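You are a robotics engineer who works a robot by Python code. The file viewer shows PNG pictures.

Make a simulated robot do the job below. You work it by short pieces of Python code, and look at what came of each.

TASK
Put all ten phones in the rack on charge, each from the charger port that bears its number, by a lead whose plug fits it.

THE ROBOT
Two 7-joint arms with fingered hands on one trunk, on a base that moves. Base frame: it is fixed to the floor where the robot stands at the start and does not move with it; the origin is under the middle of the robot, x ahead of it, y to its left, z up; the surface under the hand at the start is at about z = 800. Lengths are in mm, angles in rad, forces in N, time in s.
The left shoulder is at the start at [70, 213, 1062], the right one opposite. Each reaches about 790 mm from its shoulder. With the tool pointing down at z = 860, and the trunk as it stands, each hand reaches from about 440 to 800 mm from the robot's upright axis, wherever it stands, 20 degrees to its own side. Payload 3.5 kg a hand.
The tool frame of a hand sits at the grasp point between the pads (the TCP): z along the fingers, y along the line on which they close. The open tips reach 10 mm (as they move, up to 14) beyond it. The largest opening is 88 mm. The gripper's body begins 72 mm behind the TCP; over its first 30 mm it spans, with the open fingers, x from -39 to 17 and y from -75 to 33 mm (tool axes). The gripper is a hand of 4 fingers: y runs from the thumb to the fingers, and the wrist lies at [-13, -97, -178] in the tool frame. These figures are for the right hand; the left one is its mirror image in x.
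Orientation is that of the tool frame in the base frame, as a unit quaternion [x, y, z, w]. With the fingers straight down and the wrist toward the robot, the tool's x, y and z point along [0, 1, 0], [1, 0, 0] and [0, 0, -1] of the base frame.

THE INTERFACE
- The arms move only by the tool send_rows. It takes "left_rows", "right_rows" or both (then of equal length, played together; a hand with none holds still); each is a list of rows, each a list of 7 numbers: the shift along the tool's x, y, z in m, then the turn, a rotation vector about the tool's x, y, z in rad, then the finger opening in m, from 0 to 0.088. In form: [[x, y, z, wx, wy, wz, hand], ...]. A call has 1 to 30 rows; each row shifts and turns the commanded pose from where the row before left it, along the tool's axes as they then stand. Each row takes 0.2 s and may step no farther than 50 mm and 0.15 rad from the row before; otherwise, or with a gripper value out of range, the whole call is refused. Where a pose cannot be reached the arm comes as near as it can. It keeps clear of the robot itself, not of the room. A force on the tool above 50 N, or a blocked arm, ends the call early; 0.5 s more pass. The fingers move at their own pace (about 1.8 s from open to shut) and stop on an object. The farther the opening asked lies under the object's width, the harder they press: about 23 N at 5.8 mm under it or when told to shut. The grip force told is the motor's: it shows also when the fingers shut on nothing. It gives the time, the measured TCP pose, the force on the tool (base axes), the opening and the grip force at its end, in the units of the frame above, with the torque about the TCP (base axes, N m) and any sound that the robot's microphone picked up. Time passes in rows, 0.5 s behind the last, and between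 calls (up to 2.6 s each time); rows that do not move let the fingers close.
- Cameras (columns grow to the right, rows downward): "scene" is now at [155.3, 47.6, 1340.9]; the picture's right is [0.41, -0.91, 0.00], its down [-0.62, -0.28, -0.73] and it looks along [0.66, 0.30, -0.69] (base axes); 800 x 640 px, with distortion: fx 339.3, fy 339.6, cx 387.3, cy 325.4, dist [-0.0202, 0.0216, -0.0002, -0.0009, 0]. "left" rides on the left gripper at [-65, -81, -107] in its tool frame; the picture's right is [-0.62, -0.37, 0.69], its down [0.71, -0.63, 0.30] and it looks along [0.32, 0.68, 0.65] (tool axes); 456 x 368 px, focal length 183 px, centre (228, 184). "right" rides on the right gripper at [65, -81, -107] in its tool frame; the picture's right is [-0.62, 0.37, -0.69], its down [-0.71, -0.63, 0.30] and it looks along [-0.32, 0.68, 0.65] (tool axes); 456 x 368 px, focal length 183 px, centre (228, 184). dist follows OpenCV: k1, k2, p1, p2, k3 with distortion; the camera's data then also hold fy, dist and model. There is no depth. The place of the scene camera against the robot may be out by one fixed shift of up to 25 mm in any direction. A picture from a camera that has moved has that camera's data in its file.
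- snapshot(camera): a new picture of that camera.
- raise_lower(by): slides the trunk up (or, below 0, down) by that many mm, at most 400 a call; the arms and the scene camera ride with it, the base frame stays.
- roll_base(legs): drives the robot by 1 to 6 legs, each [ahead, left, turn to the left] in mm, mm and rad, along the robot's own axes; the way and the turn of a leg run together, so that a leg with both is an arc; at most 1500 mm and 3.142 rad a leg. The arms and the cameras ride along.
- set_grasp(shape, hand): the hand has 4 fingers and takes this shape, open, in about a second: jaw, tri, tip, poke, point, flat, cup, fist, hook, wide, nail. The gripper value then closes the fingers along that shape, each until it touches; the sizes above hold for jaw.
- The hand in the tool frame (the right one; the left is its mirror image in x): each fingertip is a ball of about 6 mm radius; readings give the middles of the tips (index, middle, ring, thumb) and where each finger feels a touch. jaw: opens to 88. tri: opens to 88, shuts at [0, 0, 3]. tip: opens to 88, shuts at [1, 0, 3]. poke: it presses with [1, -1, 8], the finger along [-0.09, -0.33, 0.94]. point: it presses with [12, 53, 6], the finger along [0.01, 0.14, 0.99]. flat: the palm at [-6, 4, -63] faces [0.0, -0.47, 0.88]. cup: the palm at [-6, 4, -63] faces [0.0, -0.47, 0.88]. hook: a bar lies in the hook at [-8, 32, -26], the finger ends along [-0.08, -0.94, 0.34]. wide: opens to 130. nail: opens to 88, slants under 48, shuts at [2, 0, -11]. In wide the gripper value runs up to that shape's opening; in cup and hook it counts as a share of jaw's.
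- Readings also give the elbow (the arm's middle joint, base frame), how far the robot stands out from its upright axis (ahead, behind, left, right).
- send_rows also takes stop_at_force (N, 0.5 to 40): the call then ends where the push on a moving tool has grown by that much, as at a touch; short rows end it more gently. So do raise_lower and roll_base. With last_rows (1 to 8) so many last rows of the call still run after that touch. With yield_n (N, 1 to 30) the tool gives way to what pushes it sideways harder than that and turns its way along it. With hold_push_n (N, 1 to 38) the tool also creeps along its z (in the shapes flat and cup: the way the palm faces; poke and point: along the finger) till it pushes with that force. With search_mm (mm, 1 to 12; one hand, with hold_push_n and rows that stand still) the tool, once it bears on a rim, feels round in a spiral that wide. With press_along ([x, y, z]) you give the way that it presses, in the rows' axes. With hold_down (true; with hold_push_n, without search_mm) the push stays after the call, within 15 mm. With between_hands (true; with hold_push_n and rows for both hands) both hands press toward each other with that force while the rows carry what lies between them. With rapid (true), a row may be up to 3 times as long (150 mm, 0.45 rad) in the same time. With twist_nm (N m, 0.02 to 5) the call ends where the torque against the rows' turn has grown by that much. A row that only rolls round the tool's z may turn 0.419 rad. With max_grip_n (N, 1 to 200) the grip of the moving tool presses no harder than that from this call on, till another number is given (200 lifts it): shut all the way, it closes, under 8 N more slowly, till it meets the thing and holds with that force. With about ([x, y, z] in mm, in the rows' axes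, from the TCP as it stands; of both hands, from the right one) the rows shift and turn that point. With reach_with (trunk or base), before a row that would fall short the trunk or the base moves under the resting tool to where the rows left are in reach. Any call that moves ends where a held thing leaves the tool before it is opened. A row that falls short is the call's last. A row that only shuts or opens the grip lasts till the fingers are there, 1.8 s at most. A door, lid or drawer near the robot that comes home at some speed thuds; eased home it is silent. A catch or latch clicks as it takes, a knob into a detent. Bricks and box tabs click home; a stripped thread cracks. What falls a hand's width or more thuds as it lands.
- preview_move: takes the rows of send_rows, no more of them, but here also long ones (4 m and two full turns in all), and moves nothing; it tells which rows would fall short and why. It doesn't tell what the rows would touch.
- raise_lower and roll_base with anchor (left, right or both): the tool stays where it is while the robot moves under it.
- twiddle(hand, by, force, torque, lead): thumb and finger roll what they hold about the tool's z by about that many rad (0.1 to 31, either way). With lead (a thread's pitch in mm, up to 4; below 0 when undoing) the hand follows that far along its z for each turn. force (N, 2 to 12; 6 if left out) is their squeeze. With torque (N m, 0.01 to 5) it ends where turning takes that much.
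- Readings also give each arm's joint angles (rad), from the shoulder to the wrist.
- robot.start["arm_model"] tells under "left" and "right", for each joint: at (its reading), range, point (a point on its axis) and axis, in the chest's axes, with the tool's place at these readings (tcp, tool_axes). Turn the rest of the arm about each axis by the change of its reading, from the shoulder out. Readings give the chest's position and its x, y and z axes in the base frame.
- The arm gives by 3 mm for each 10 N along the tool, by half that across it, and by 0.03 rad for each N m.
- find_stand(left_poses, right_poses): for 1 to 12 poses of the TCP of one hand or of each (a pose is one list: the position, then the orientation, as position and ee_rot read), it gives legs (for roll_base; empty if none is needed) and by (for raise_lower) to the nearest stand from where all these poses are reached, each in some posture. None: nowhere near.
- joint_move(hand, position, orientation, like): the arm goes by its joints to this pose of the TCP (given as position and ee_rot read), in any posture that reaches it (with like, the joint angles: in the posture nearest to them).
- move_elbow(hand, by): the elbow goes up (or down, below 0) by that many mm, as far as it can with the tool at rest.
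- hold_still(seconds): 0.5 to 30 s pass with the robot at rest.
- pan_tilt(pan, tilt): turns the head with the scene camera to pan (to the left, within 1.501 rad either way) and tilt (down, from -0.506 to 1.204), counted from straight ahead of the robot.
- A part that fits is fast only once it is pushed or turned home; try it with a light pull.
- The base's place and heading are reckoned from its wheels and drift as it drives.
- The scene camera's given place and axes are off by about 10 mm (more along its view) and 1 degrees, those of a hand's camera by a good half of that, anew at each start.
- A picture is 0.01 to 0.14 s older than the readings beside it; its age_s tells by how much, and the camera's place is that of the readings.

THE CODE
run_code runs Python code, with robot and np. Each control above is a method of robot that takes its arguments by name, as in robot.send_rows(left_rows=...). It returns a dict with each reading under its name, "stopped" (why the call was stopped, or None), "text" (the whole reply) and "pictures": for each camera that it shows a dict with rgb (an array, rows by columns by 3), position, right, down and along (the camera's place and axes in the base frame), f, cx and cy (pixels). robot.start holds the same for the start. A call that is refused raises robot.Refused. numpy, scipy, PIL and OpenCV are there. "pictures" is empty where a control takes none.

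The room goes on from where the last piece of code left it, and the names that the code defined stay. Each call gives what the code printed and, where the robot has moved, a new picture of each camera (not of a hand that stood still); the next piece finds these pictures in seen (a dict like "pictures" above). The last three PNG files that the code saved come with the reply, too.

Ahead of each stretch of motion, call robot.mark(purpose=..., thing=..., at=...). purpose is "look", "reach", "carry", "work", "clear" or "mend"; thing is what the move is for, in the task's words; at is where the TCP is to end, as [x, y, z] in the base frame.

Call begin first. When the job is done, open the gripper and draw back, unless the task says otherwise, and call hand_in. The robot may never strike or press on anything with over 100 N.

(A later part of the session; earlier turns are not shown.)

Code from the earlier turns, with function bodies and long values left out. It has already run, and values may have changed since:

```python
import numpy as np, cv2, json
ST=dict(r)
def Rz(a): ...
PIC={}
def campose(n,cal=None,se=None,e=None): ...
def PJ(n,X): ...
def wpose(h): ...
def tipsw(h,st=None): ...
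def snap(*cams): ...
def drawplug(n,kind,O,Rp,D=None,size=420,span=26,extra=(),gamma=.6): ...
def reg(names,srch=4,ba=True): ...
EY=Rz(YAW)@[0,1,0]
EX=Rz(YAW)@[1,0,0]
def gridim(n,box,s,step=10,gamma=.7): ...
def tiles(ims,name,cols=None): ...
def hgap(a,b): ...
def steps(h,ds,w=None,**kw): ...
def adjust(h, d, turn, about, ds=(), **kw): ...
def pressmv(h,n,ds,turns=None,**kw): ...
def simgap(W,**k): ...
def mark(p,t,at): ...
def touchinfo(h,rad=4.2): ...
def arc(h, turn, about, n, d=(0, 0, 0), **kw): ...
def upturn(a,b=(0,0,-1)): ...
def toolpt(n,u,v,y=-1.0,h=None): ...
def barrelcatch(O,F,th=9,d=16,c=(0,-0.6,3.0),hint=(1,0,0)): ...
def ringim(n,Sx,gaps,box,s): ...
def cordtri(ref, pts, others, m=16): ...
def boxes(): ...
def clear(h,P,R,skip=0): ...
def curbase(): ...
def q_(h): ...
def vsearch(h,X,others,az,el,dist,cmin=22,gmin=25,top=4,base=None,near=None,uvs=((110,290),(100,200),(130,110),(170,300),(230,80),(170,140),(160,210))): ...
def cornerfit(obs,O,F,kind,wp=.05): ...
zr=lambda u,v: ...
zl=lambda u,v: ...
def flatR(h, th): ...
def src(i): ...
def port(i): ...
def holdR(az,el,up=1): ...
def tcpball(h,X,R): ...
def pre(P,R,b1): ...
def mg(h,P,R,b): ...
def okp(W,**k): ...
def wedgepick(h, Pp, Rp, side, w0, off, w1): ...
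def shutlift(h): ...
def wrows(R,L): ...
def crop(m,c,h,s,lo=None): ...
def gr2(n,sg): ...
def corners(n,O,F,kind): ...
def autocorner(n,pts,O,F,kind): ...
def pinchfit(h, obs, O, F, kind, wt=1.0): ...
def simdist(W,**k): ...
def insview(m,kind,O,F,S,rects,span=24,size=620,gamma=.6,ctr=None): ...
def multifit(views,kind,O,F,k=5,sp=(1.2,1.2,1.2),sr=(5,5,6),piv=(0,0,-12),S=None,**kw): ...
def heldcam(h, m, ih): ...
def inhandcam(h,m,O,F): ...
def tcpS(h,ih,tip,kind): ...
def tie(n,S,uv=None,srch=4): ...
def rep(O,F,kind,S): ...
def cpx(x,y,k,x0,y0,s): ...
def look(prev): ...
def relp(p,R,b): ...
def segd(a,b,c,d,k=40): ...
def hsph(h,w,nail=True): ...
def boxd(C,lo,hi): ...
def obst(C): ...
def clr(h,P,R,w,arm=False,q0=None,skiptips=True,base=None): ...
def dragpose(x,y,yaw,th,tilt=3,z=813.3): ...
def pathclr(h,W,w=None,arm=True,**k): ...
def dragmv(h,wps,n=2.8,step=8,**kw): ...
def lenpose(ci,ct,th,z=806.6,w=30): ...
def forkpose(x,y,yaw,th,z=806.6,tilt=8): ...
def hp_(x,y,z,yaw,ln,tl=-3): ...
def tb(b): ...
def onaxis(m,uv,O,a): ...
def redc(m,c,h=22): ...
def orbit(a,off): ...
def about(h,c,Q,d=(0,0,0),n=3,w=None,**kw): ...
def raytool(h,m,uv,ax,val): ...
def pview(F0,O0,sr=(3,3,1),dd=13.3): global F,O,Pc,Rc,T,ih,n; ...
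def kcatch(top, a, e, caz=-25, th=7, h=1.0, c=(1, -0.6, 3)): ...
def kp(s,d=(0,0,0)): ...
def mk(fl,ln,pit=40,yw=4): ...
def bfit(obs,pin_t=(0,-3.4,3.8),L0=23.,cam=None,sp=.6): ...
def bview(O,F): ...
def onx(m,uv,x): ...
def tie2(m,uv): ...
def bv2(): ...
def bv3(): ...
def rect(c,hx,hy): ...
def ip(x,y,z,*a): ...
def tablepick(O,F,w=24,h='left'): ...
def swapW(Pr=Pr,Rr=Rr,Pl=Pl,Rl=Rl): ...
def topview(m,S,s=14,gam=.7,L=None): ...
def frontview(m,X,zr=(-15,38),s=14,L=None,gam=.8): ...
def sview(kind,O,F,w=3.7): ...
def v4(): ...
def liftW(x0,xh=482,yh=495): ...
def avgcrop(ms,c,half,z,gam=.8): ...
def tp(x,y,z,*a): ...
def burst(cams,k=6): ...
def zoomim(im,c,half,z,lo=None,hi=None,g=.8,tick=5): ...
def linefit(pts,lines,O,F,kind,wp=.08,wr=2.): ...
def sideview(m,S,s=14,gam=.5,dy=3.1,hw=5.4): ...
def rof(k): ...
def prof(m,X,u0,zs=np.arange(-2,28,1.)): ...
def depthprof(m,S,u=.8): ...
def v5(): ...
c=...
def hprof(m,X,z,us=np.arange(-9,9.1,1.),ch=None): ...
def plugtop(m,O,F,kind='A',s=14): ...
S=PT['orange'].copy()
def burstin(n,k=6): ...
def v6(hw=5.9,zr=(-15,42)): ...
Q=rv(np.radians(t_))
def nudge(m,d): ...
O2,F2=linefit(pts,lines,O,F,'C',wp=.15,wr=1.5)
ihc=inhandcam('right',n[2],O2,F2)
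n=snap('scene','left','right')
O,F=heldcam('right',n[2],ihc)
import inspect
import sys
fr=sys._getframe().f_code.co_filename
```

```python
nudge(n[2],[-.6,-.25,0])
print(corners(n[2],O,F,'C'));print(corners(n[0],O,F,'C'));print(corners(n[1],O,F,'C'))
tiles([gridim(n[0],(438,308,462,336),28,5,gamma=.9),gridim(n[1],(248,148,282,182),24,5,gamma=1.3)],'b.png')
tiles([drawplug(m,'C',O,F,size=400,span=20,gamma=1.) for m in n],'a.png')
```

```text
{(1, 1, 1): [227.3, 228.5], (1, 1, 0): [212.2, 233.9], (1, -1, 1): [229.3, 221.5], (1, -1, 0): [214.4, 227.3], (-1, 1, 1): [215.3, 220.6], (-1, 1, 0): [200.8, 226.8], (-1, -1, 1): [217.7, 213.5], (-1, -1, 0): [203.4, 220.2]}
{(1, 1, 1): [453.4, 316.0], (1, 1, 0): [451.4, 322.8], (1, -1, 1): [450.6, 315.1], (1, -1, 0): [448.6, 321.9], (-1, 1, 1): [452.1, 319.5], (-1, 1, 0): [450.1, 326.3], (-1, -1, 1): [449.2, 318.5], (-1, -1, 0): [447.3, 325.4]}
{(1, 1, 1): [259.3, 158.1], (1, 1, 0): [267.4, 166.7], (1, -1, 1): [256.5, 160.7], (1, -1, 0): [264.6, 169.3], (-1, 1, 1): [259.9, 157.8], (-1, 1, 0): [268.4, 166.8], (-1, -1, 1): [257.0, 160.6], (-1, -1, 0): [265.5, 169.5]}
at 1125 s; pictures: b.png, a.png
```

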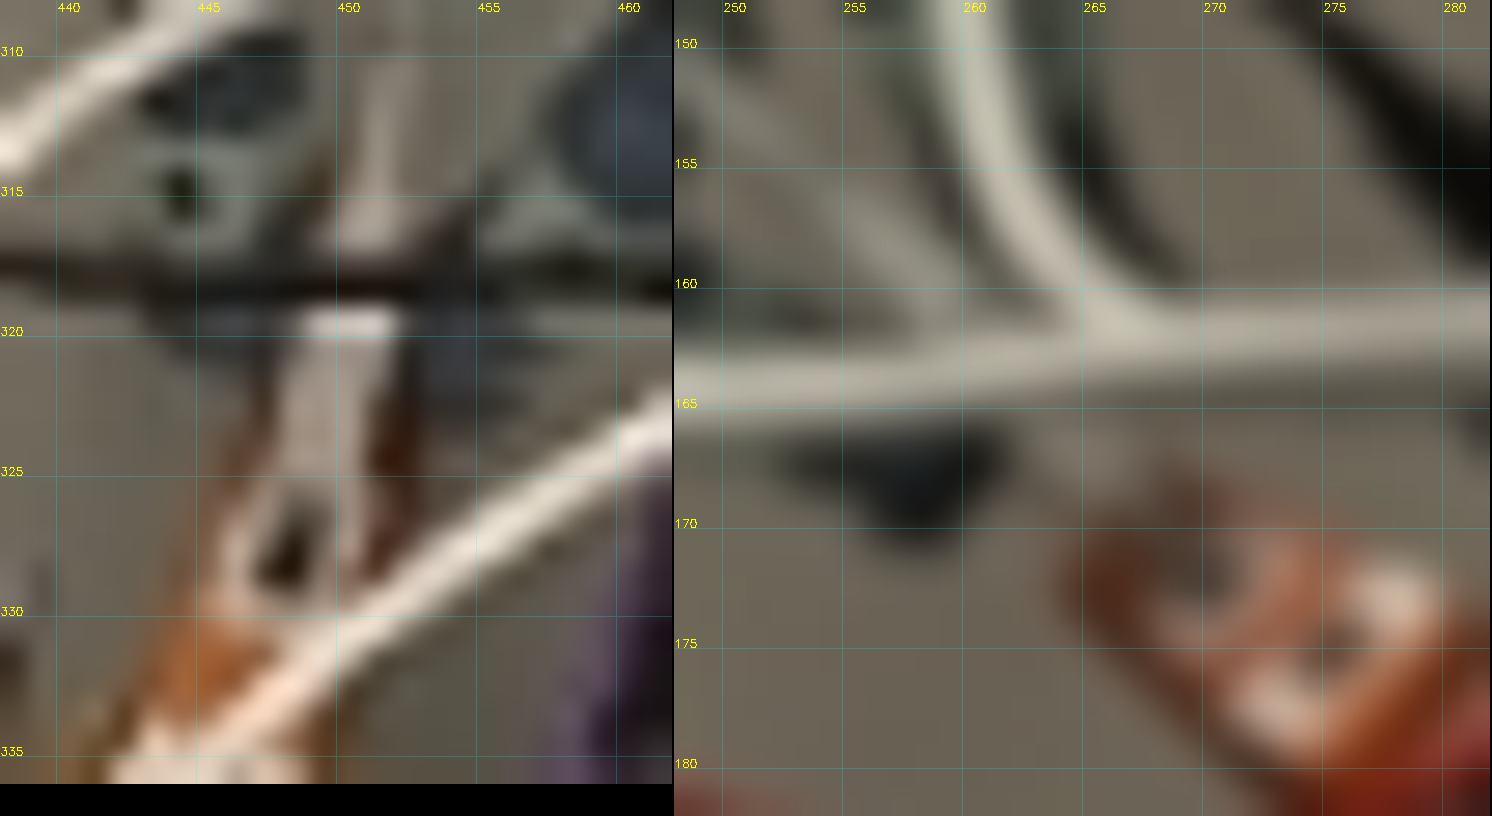

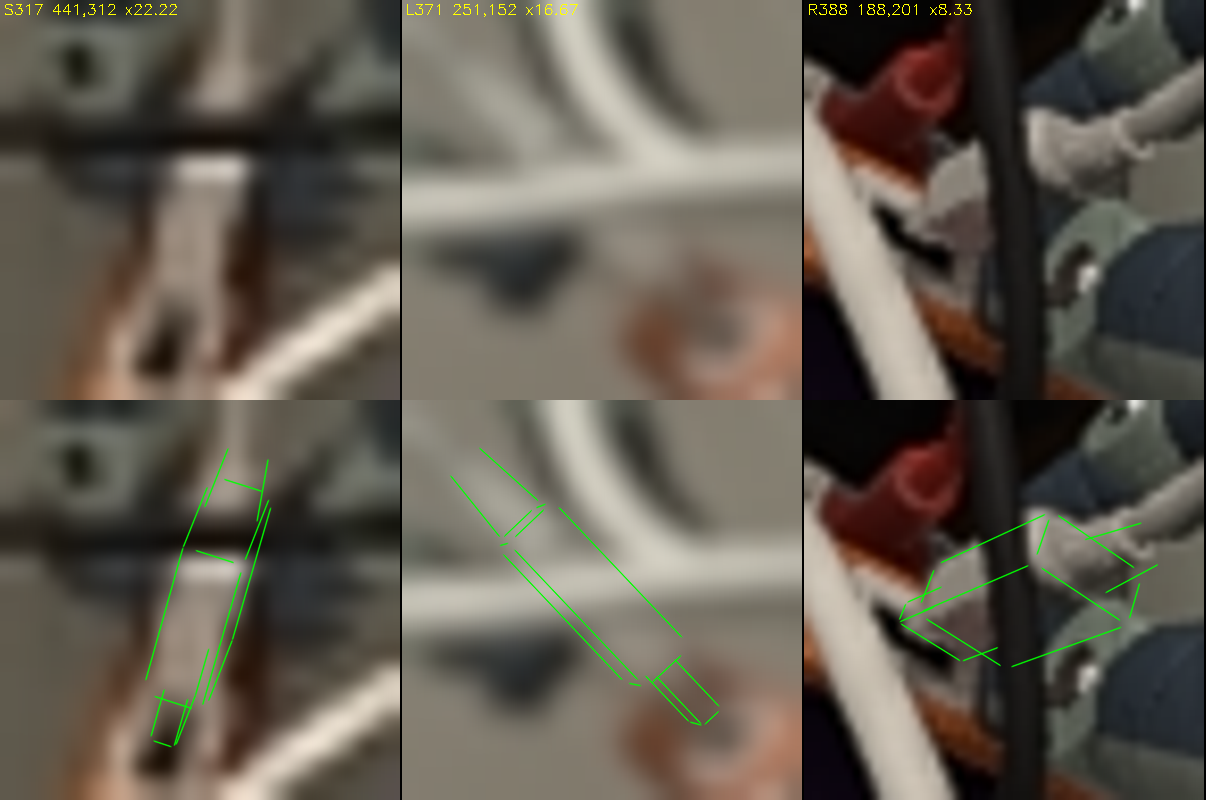

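```python
pts=[(n[2],(-1,-1,0),(203.2,222)),(n[2],(-1,1,0),(201.9,228)),(n[2],(-1,-1,1),(215,214.4)),(n[0],(-1,1,1),(451.7,320.2)),(n[0],(-1,-1,1),(448.8,319.8)),(n[0],(-1,1,0),(450.4,326.3)),(n[0],(-1,-1,0),(447.6,325.9))]
lines=[(n[2],(-1,-1,0),(-1,-1,1),(208.8,217.9)),(n[2],(-1,1,0),(-1,1,1),(209.5,225)),(n[2],(-1,1,0),(1,1,0),(206.5,231)),(n[2],(-1,1,1),(1,1,1),(218.5,223.5))]
pts+=[(n[1],('p',-5.2,0,-19.3),(258.3,159.3)),(n[1],('p',-5.2,0,0),(266.6,168))]
O2,F2=linefit(pts,lines,O,F,'C',wp=.1,wr=1.);rep(O2,F2,'C',S);c_=tipsw('right')[[0,3]].mean(0);print('pinch rel plug',(F2.T@(c_-O2)).round(1))
tiles([drawplug(m,'C',O2,F2,size=400,span=20,gamma=1.) for m in n]+[topview(n[2],S,11,gam=.9)],'a.png')
```

```text
res [-0.   0.1 -0.2  0.4  0.3  0.   0.4 -0.2  0.7 -0.4 -0.  -0.1  0.2 -0.3  1.1  0.1  0.9  0.2 -0.6  1.   0.7  0.4]
tip [2.02 0.29 2.82] tilt [-2.8  2.6] yaw 7.6
pinch rel plug [ 4.5 -0.9 -9.6]
at 1125 s; pictures: a.png
```

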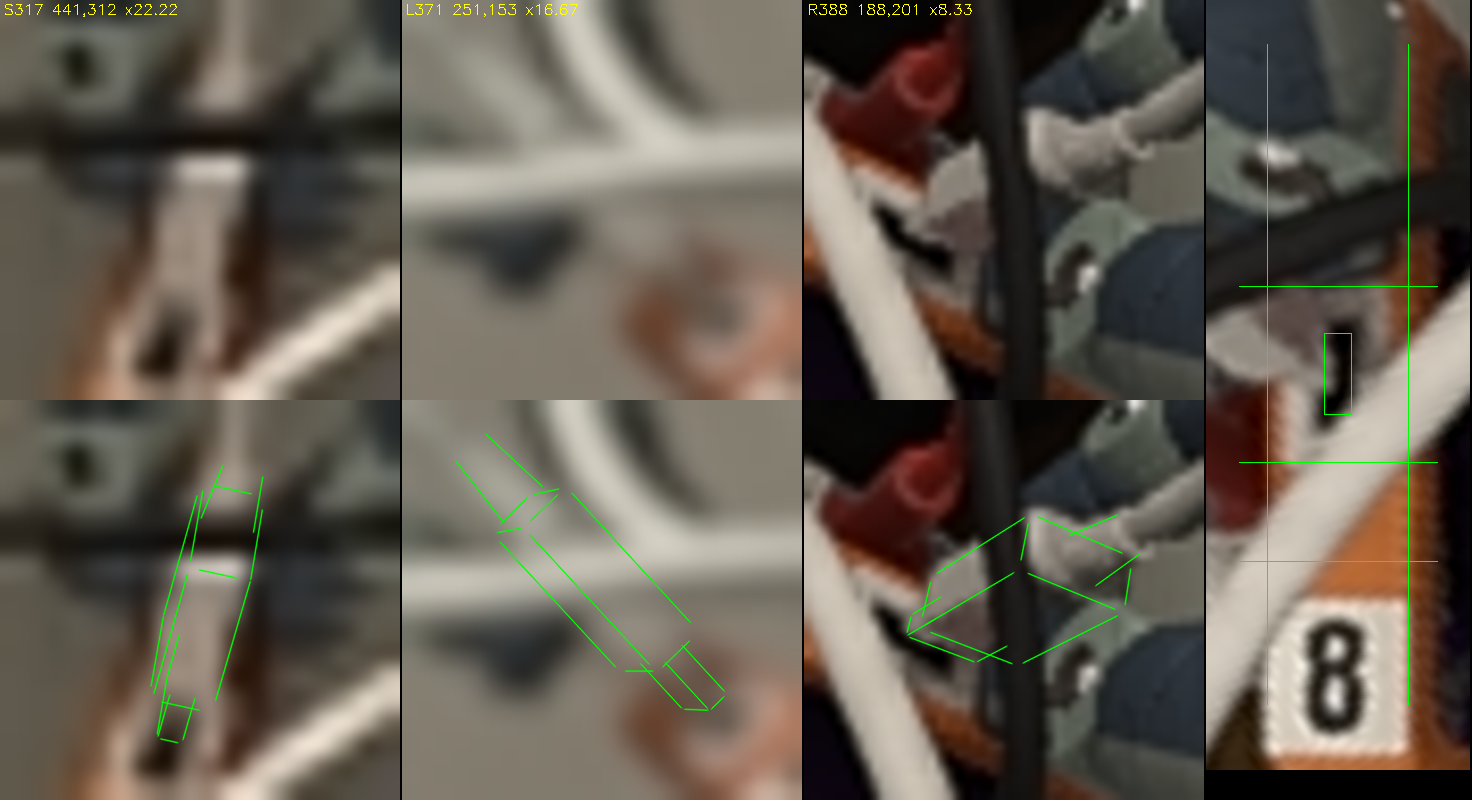

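```python
ihc=inhandcam('right',n[2],O2,F2);tip=O2+6.5*F2[:,2]
mark('work','phone plug into phone 8',wpose('right')[0]-[1.5,0,9])
r=adjust('right',[-1.5,-.2,-1.0],[0,0,-5],tip,ds=[[0,0,-.6],[0,0,0]],max_grip_n=3.2)
n=snap('scene','left','right');reg(n);burstin(n,5);print(ST['right_fingertips'])
O,F=heldcam('right',n[2],ihc);rep(O,F,'C',S)
v6(zr=(-15,36));tiles([drawplug(m,'C',O,F,size=350,span=20,gamma=1.) for m in n]+[gridim(n[2],(190,200,240,250),14,5,gamma=.8)],'b.png')
```

```text
right [693.8 470.2 979.4] F [1.0, 0.4, 0.7] w 1.0 g 3.0 t 1125.7  ['right_touch: [[0.4, 0.8, 2.5], -, -, [-2.9, -5.3, 2.9]]']
   moved [-1.27 -0.28 -1.39]
snap ['S318', 'L372', 'R389']
{'S318': (12, array([-0.1,  0. ,  0. , -0. , -0.6, -0. ])), 'L372': (7, array([ 0.6,  0.5, -0.1, -0.2,  0.8,  0.5])), 'R389': (0, array([0., 0., 0., 0., 0., 0.]))}
[[2.2, 4.9, 4.2], [-7.3, -3.1, -44.8], [-20.7, -4.8, -51.2], [-4.1, -10.0, 2.8]]
tip [1.   0.65 0.92] tilt [-2.6  2.8] yaw 2.5
tips [[4.1, 8.9, 17.2], [7.0, -7.1, 16.5]]
at 1126 s; pictures: scene, right, a.png, b.png
```

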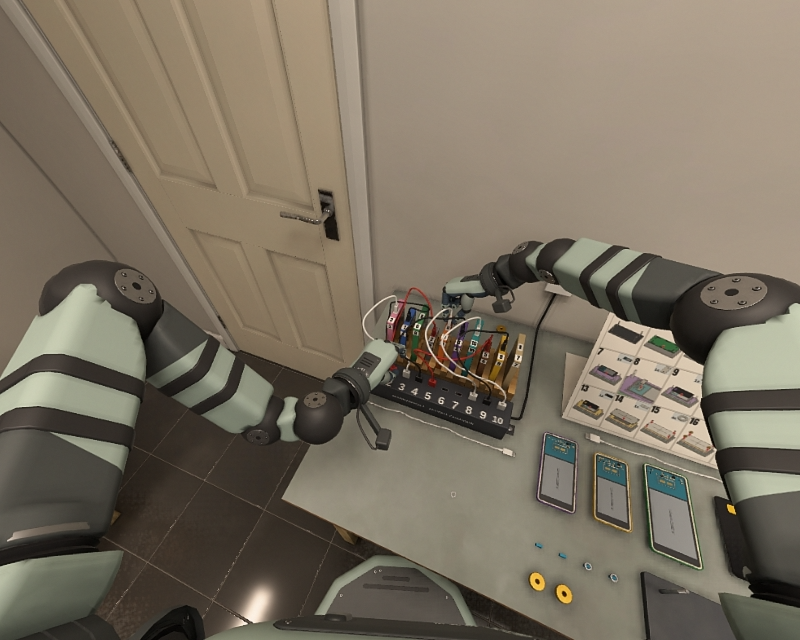

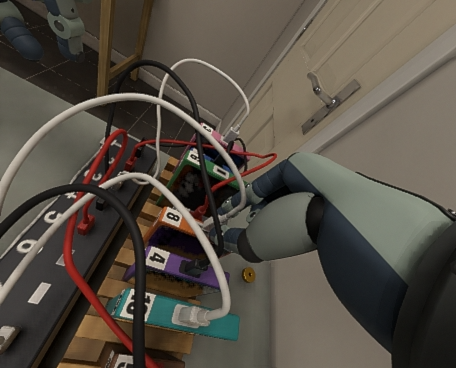

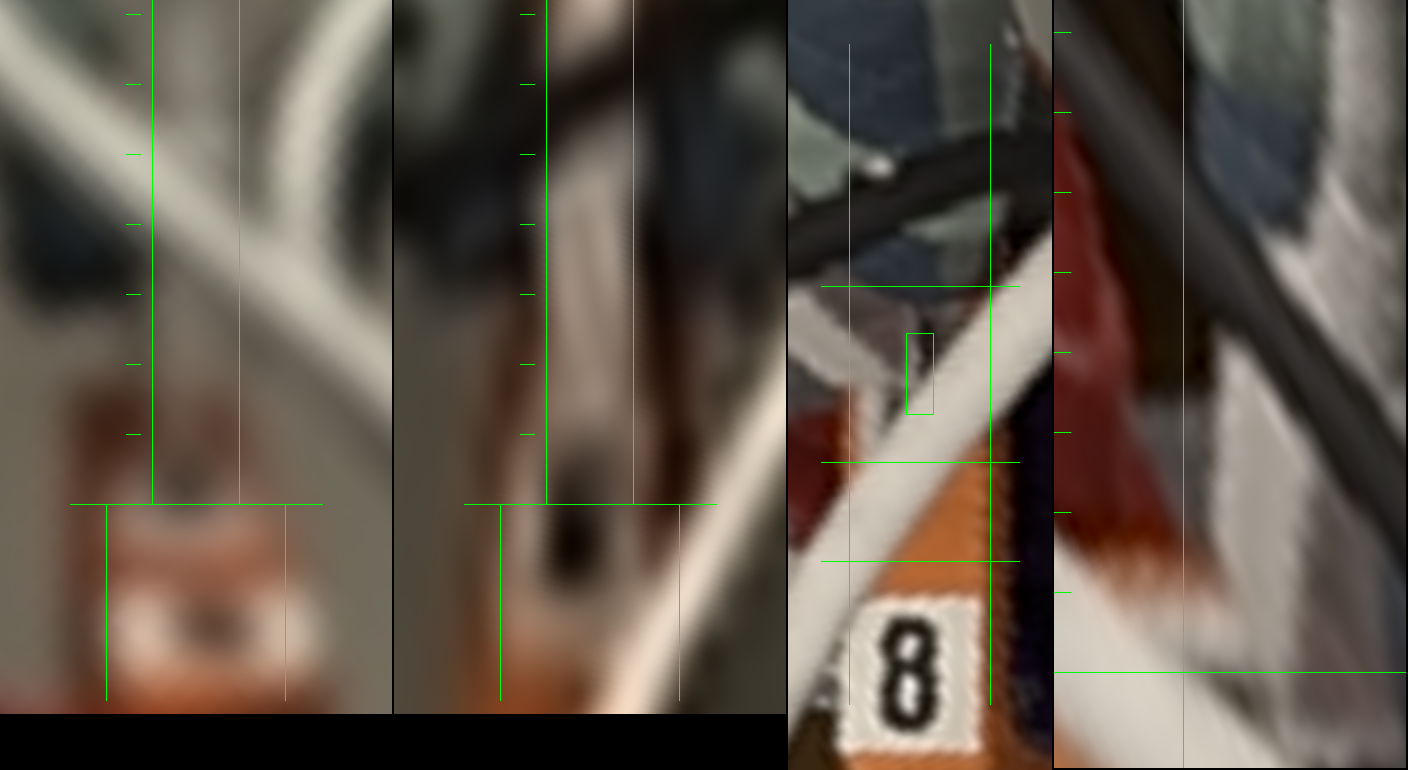

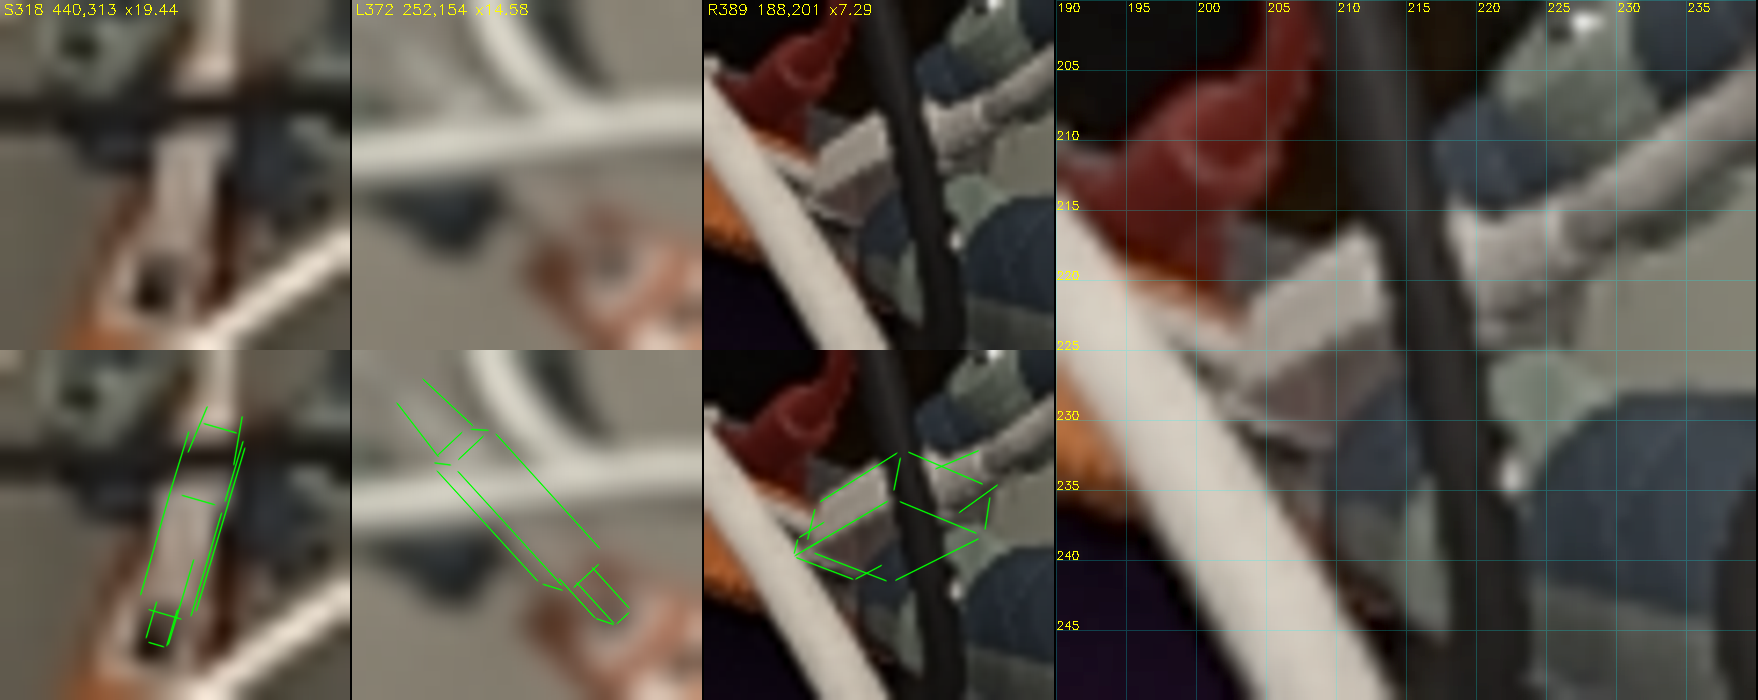

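```python
r=steps('right',[[-.7,.35,-.3],[-.1,0,-.9],[0,0,-.9],[0,0,-.9],[0,0,-.9],[0,0,-.9],[0,0,0]],stop_at_force=2.0,max_grip_n=3.2)
n=snap('scene','left','right');reg(n);burstin(n,5);print(ST['right_fingertips'])
O,F=heldcam('right',n[2],ihc);rep(O,F,'C',S)
v6(zr=(-15,36));tiles([drawplug(m,'C',O,F,size=350,span=20,gamma=1.) for m in n]+[gridim(n[2],(190,200,240,250),14,5,gamma=.8)],'b.png')
```

```text
right [691.3 468.8 977.9] F [0.9, -0.2, 1.3] w 0.9 g 3.8 t 1127.2 stopped in row 5 (right hand): the force on the tool changed by as muc ['right_touch: [[1.2, 0.9, 2.5], -, -, [-3.9, -5.9, 2.8]]']
   moved [-2.32 -1.33 -0.99]
snap ['S319', 'L373', 'R390']
{'S319': (12, array([-0.1,  0. ,  0. ,  0. , -0.6, -0.1])), 'L373': (7, array([0.4, 0.1, 0.1, 0.2, 0.5, 0. ])), 'R390': (0, array([0., 0., 0., 0., 0., 0.]))}
[[2.2, 4.9, 4.2], [-7.3, -3.1, -44.8], [-20.7, -4.8, -51.2], [-4.1, -8.8, 2.8]]
tip [-1.33 -0.21  0.38] tilt [-2.5  2.9] yaw 2.4
tips [[1.8, 8.0, 16.7], [4.9, -6.8, 16.0]]
at 1127 s; pictures: scene, a.png, b.png
```

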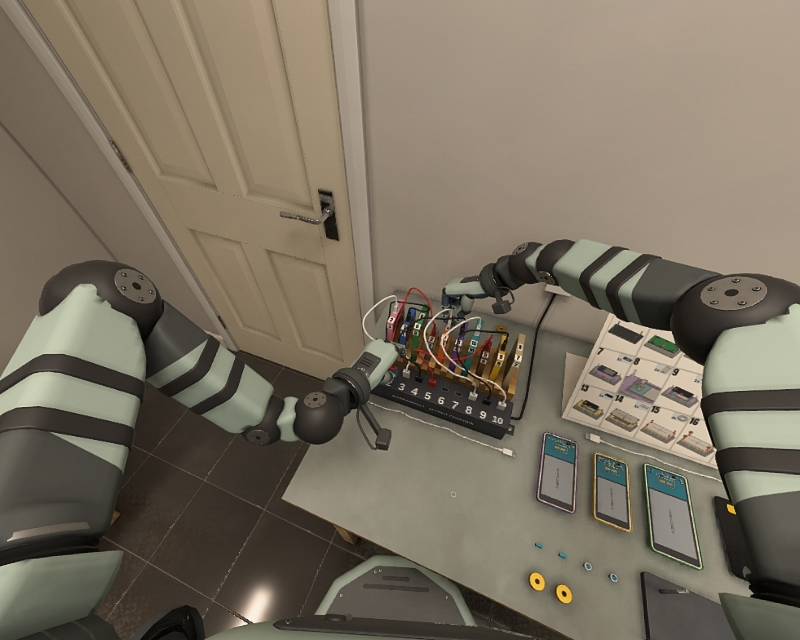

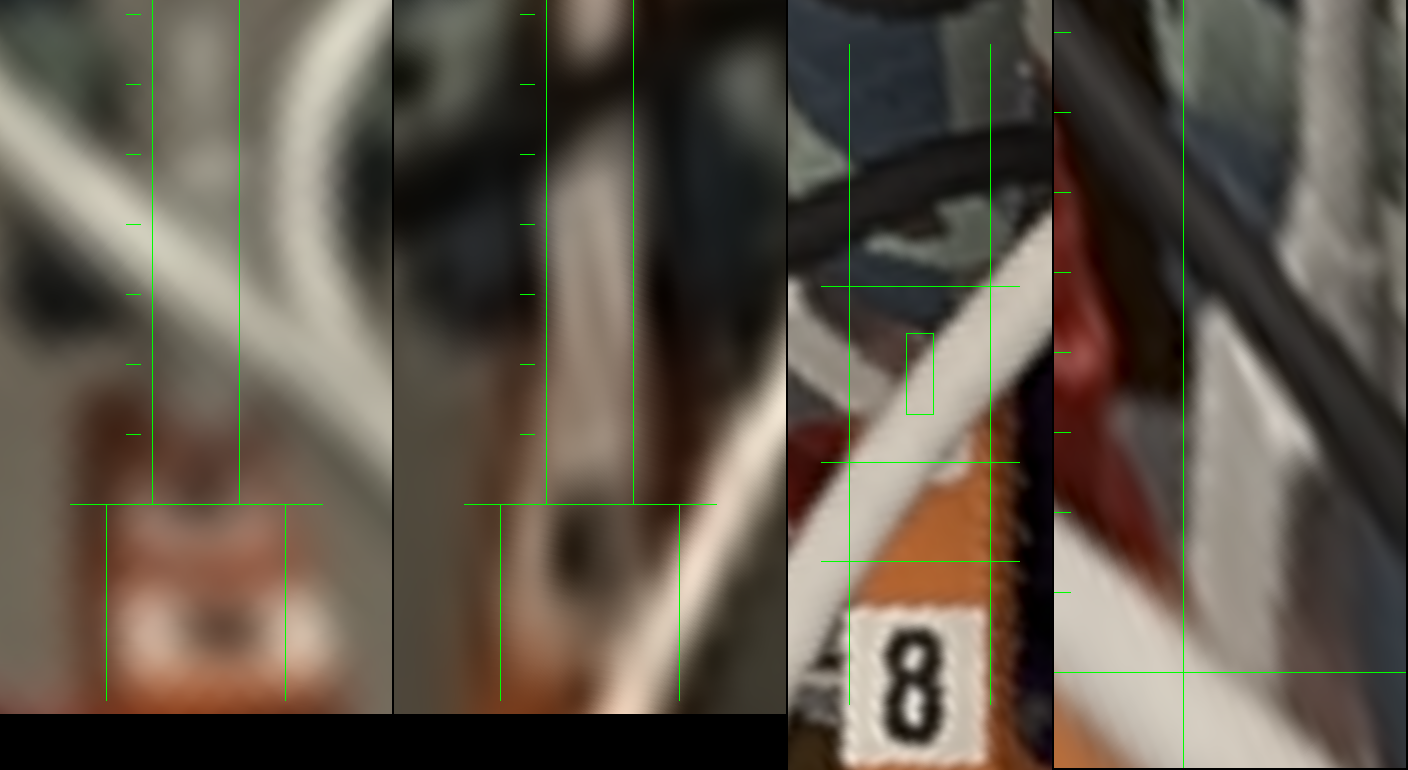

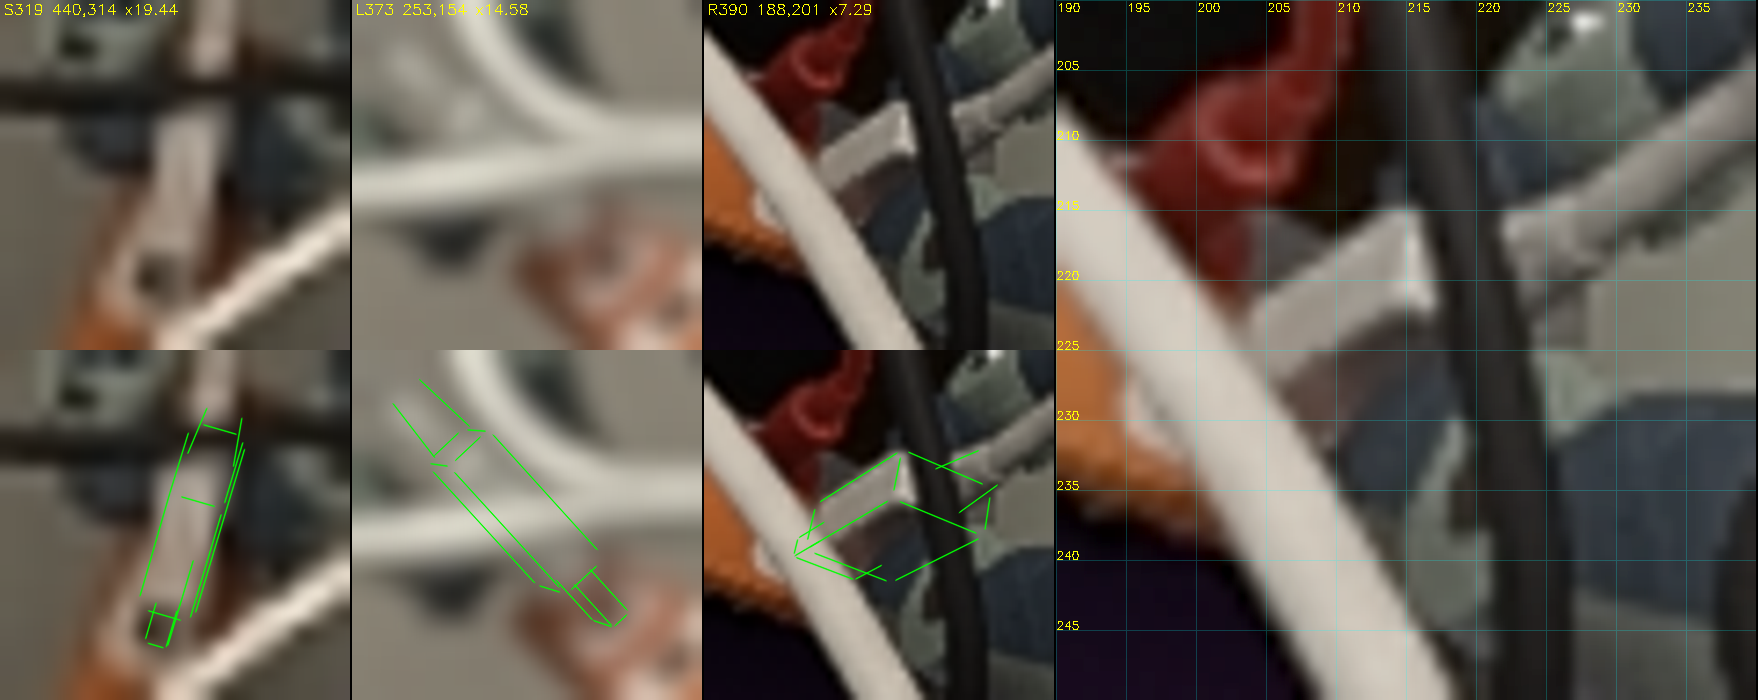

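```python
r=pressmv('right',1.8,[[0,.5,0],[0,.5,0],[0,.4,0],[0,0,0],[0,0,0],[0,0,0]],max_grip_n=4)
n=snap('scene','left','right');reg(n);burstin(n,5);print(ST['right_fingertips'])
O,F=heldcam('right',n[2],ihc);rep(O,F,'C',S)
v6(zr=(-15,36));tiles([drawplug(m,'C',O,F,size=350,span=20,gamma=1.) for m in n]+[gridim(n[2],(190,200,240,250),14,5,gamma=.8)],'b.png')
```

```text
right [692.8 470.7 977. ] F [-0.1, 0.3, 1.7] w 0.0 g 4.0 t 1128.7  ['right_mean force: [0.25, -0.33, 2.38]', 'right_touch: [[0.0, 0.5, 2.7], -, -, [-3.3, -4.4, 3.4]]']
   moved [ 1.45  1.44 -1.35]
snap ['S320', 'L374', 'R391']
{'S320': (12, array([-0.1,  0. ,  0. ,  0. , -0.6, -0.1])), 'L374': (7, array([0.4, 0. , 0. , 0.2, 0.5, 0. ])), 'R391': (0, array([0., 0., 0., 0., 0., 0.]))}
[[2.2, 3.9, 3.6], [-7.1, -2.7, -45.7], [-20.5, -5.2, -51.3], [-4.9, -8.7, 2.3]]
tip [ 0.43  1.83 -0.62] tilt [-2.5  2.8] yaw 2.4
tips [[3.4, 9.0, 16.3], [7.6, -4.9, 15.3]]
at 1129 s; pictures: scene, a.png, b.png
```

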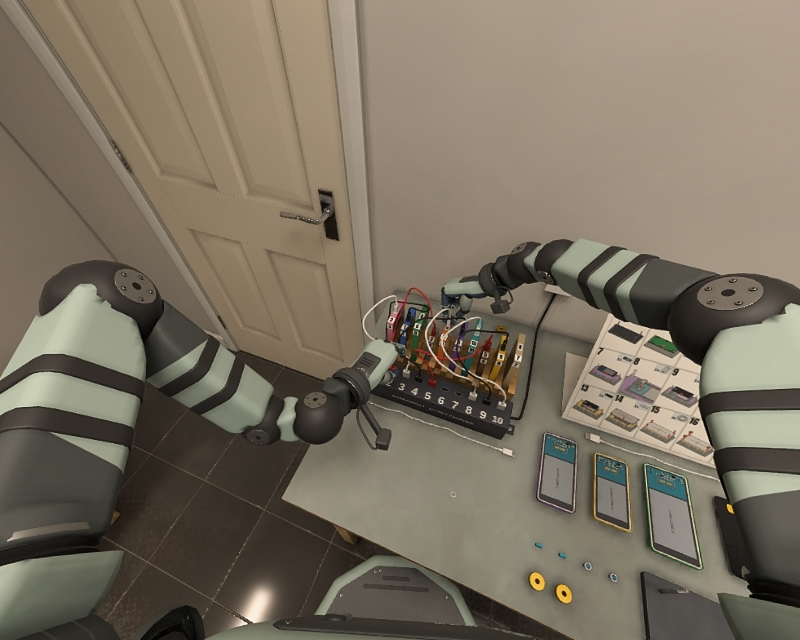

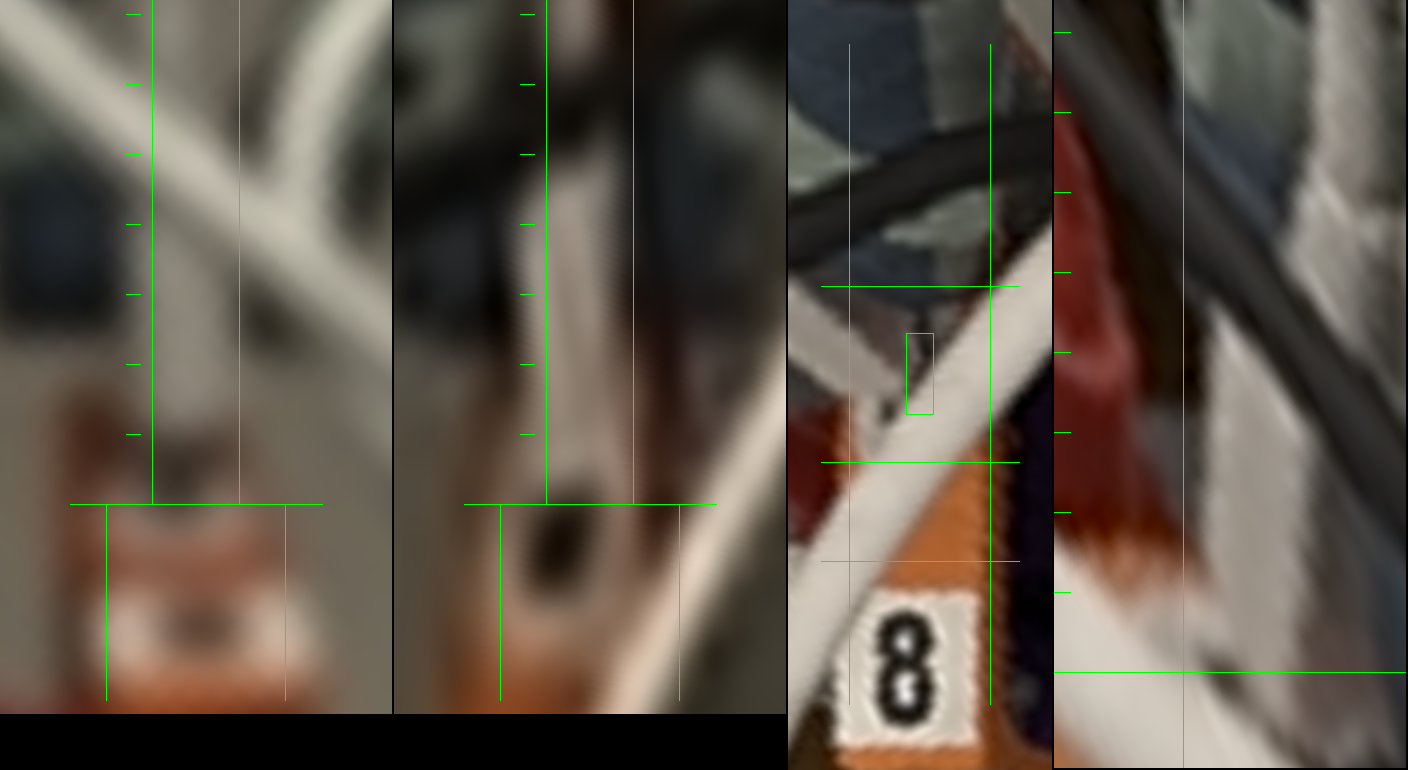

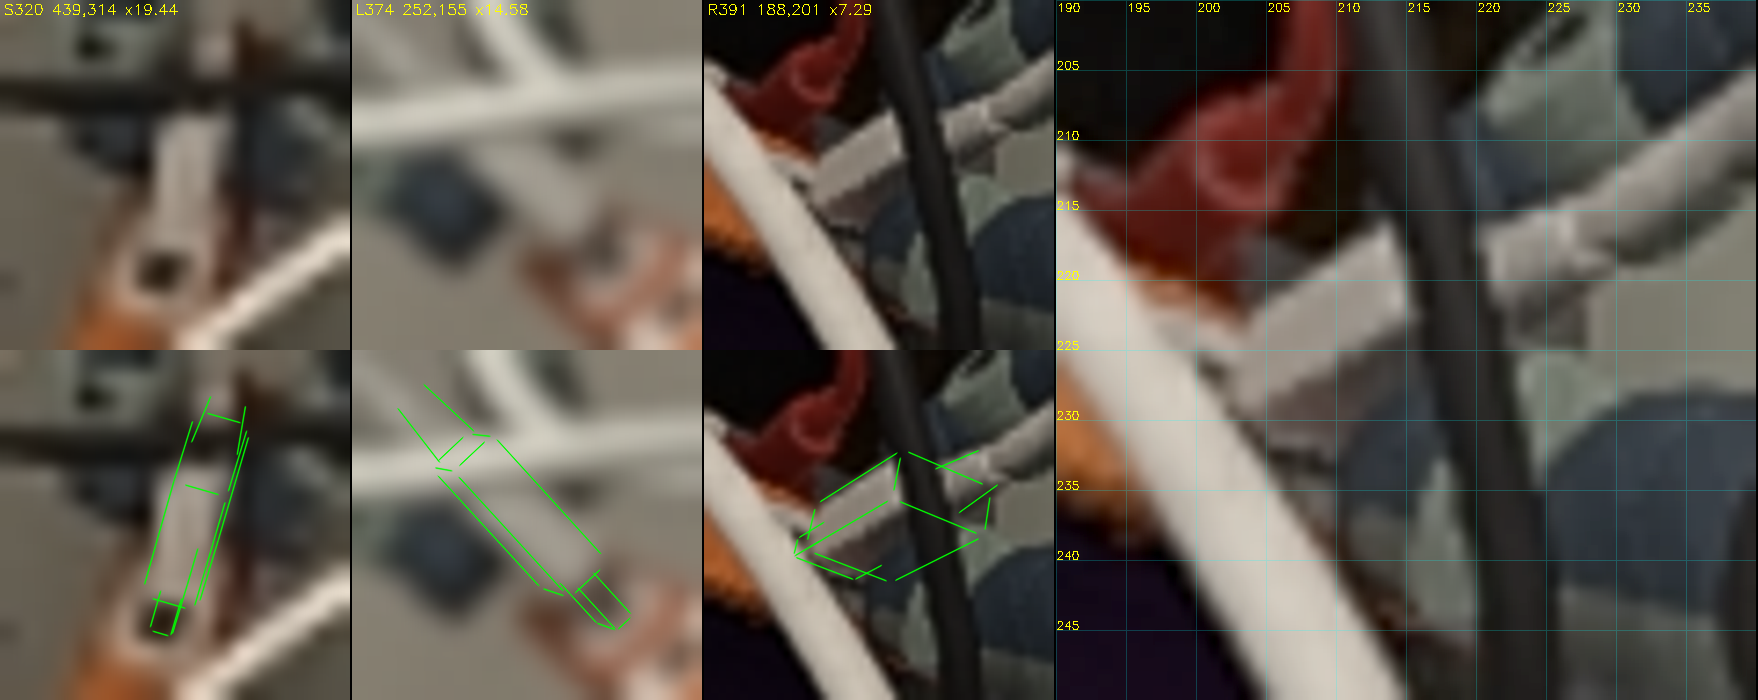

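```python
tiles([gridim(n[0],(438,312,460,336),28,5,gamma=.9),gridim(n[1],(252,154,284,182),24,5,gamma=1.3)],'a.png')
tiles([gridim(n[2],(192,210,232,245),24,5,gamma=.7)],'b.png')
for m in n: print(m,campose(m)[1]-S,[PJ(m,S+a*EX+c*EY).round(1).tolist() for a,c in[(0,0),(-4.2,0),(4.2,0),(0,1.4),(-27,0)]])
```

```text
S320 [-467.6   -63.73  566.26] [[448.4, 327.5], [447.9, 328.9], [448.9, 326.0], [447.8, 327.3], [445.0, 336.8]]
L374 [-293.42   16.33   86.28] [[270.6, 172.5], [271.3, 172.9], [270.0, 172.1], [270.0, 173.1], [275.4, 175.1]]
R391 [-48.69 -68.14 135.88] [[204.0, 231.1], [199.6, 229.3], [208.4, 232.9], [204.4, 229.6], [173.9, 218.9]]
at 1129 s; pictures: a.png, b.png
```

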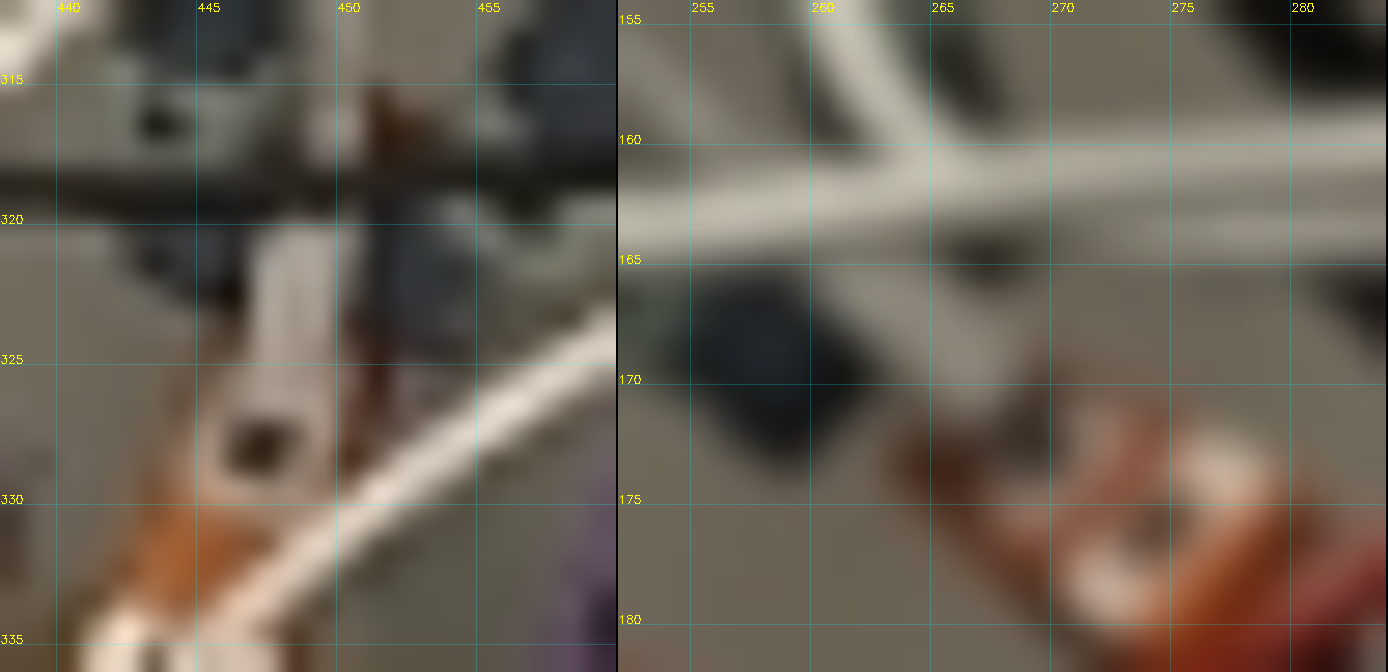

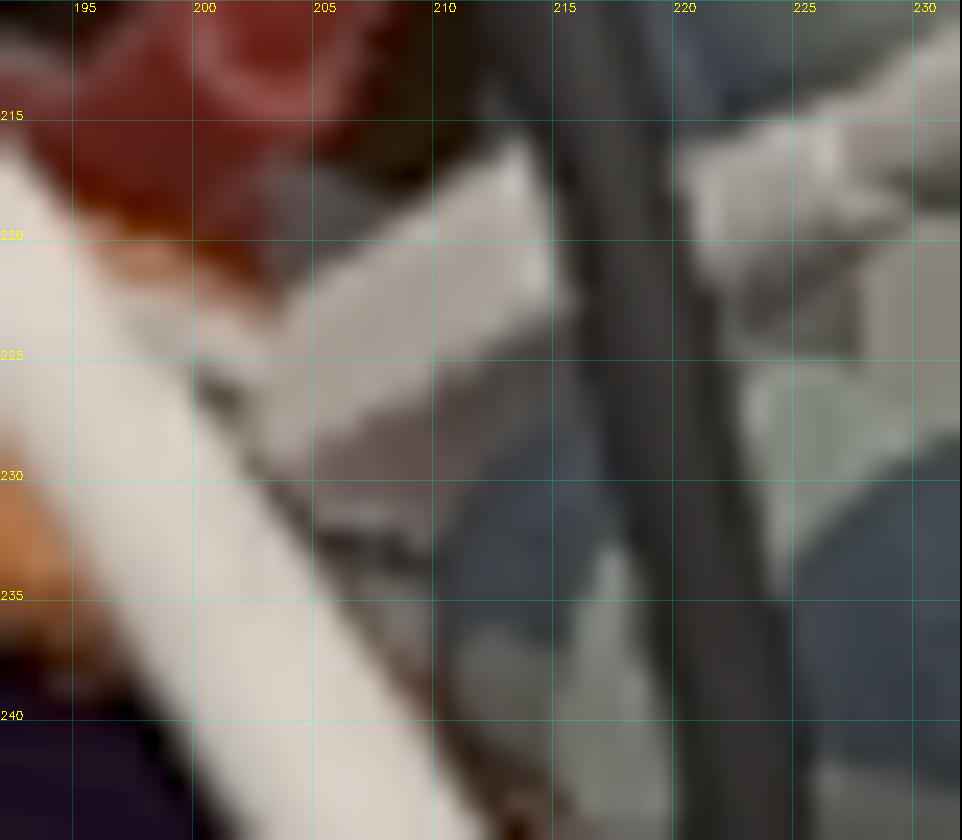

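```python
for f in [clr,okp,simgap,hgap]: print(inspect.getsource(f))
P,R=wpose('right');print(P,R,ST['right_joint angles'])
c=S+[.3,1.2,8];Q=Rz(-13);print(okp('right',c+Q@(P-c),Q@R))
```

```text
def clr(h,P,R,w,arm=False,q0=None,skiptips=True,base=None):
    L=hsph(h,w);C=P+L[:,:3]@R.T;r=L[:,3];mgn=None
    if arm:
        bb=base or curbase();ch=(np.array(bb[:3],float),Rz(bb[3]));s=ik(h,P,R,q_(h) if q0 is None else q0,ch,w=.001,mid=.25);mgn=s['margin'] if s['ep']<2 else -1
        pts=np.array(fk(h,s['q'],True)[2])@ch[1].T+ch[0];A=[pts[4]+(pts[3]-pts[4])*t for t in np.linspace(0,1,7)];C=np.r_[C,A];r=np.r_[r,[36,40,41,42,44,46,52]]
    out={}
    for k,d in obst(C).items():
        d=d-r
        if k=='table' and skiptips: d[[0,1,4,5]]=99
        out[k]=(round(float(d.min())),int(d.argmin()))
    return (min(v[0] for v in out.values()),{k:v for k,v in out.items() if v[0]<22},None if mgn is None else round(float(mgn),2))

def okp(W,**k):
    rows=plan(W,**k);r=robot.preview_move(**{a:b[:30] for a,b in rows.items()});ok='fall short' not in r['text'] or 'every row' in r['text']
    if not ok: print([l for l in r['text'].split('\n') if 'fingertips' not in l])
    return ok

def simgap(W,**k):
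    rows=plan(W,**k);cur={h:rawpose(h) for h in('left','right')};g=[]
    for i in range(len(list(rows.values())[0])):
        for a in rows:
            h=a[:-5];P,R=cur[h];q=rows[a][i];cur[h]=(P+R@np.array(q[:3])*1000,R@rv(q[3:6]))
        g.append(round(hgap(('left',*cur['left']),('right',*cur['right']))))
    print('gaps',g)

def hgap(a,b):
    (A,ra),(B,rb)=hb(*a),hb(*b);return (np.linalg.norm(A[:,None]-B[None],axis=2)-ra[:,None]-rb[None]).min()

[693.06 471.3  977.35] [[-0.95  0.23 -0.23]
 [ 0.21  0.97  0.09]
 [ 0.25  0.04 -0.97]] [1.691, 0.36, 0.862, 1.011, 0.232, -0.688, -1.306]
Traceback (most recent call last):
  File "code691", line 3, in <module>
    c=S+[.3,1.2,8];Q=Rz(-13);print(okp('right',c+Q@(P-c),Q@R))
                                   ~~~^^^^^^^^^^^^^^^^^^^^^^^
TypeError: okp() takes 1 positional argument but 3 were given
at 1129 s; pictures: none, as the robot has not moved
```

```python
c=S+[.3,1.2,8]
for a in(0,-13,-20):
    Q=Rz(a);print(a,okp({'right':[(c+Q@(P-c),Q@R,0)]}),clr('right',c+Q@(P-c),Q@R,6,arm=True))
print([j['range'] for j in robot.start['arm_model']['right']['joints']] if 'joints' in robot.start['arm_model']['right'] else robot.start['arm_model']['right'].keys())
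```

```text
0 True (22, {}, 0.76)
-13 True (22, {}, 0.85)
-20 True (21, {'phones': (21, 0)}, 0.89)
dict_keys(['at', 'range', 'point', 'axis', 'slides', 'tcp', 'tool_axes'])
at 1129 s; pictures: scene
```

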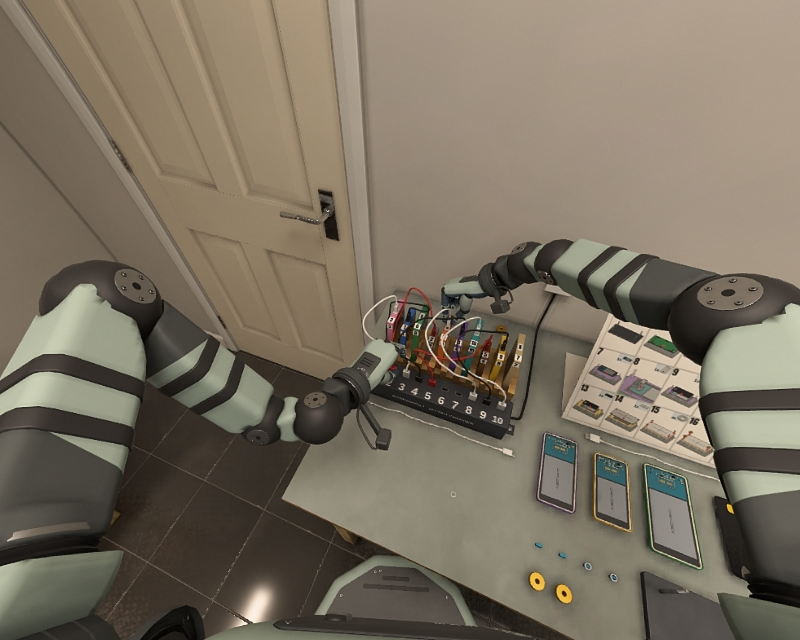

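```python
r=pressmv('right',1.8,[[0,-.55,0]]*4+[[0,0,0]]*3,turns=[(0,0,-3.5)]*4+[(0,0,0)]*3,max_grip_n=3.5)
n=snap('scene','left','right');reg(n);burstin(n,5);print(ST['right_fingertips'])
v6(zr=(-15,36));tiles([gridim(n[2],(192,210,232,245),20,5,gamma=.7),gridim(n[0],(438,312,460,336),28,5,gamma=.9)],'b.png')
```

```text
right [692.1 469.8 978.8] F [1.1, -0.6, 1.7] w 0.0 g 3.9 t 1130.2  ['right_mean force: [0.78, -0.39, 1.38]', 'right_touch: [[0.2, 1.1, 3.6], -, -, [-2.7, -5.6, 2.7]]']
   moved [-1.01 -1.51  1.45]
snap ['S321', 'L375', 'R392']
{'S321': (12, array([-0.1,  0. ,  0. ,  0.1, -0.6, -0.1])), 'L375': (7, array([ 0.4, -0. ,  0.1,  0.2,  0.4, -0. ])), 'R392': (1, array([-0.5,  0.1, -0.5, -0.1, -0.8,  0. ]))}
[[2.2, 3.9, 3.6], [-7.1, -2.7, -45.7], [-20.5, -5.2, -51.3], [-3.6, -9.5, 2.1]]
tips [[3.8, 7.7, 17.2], [3.0, -6.9, 16.7]]
at 1130 s; pictures: scene, right, a.png, b.png
```

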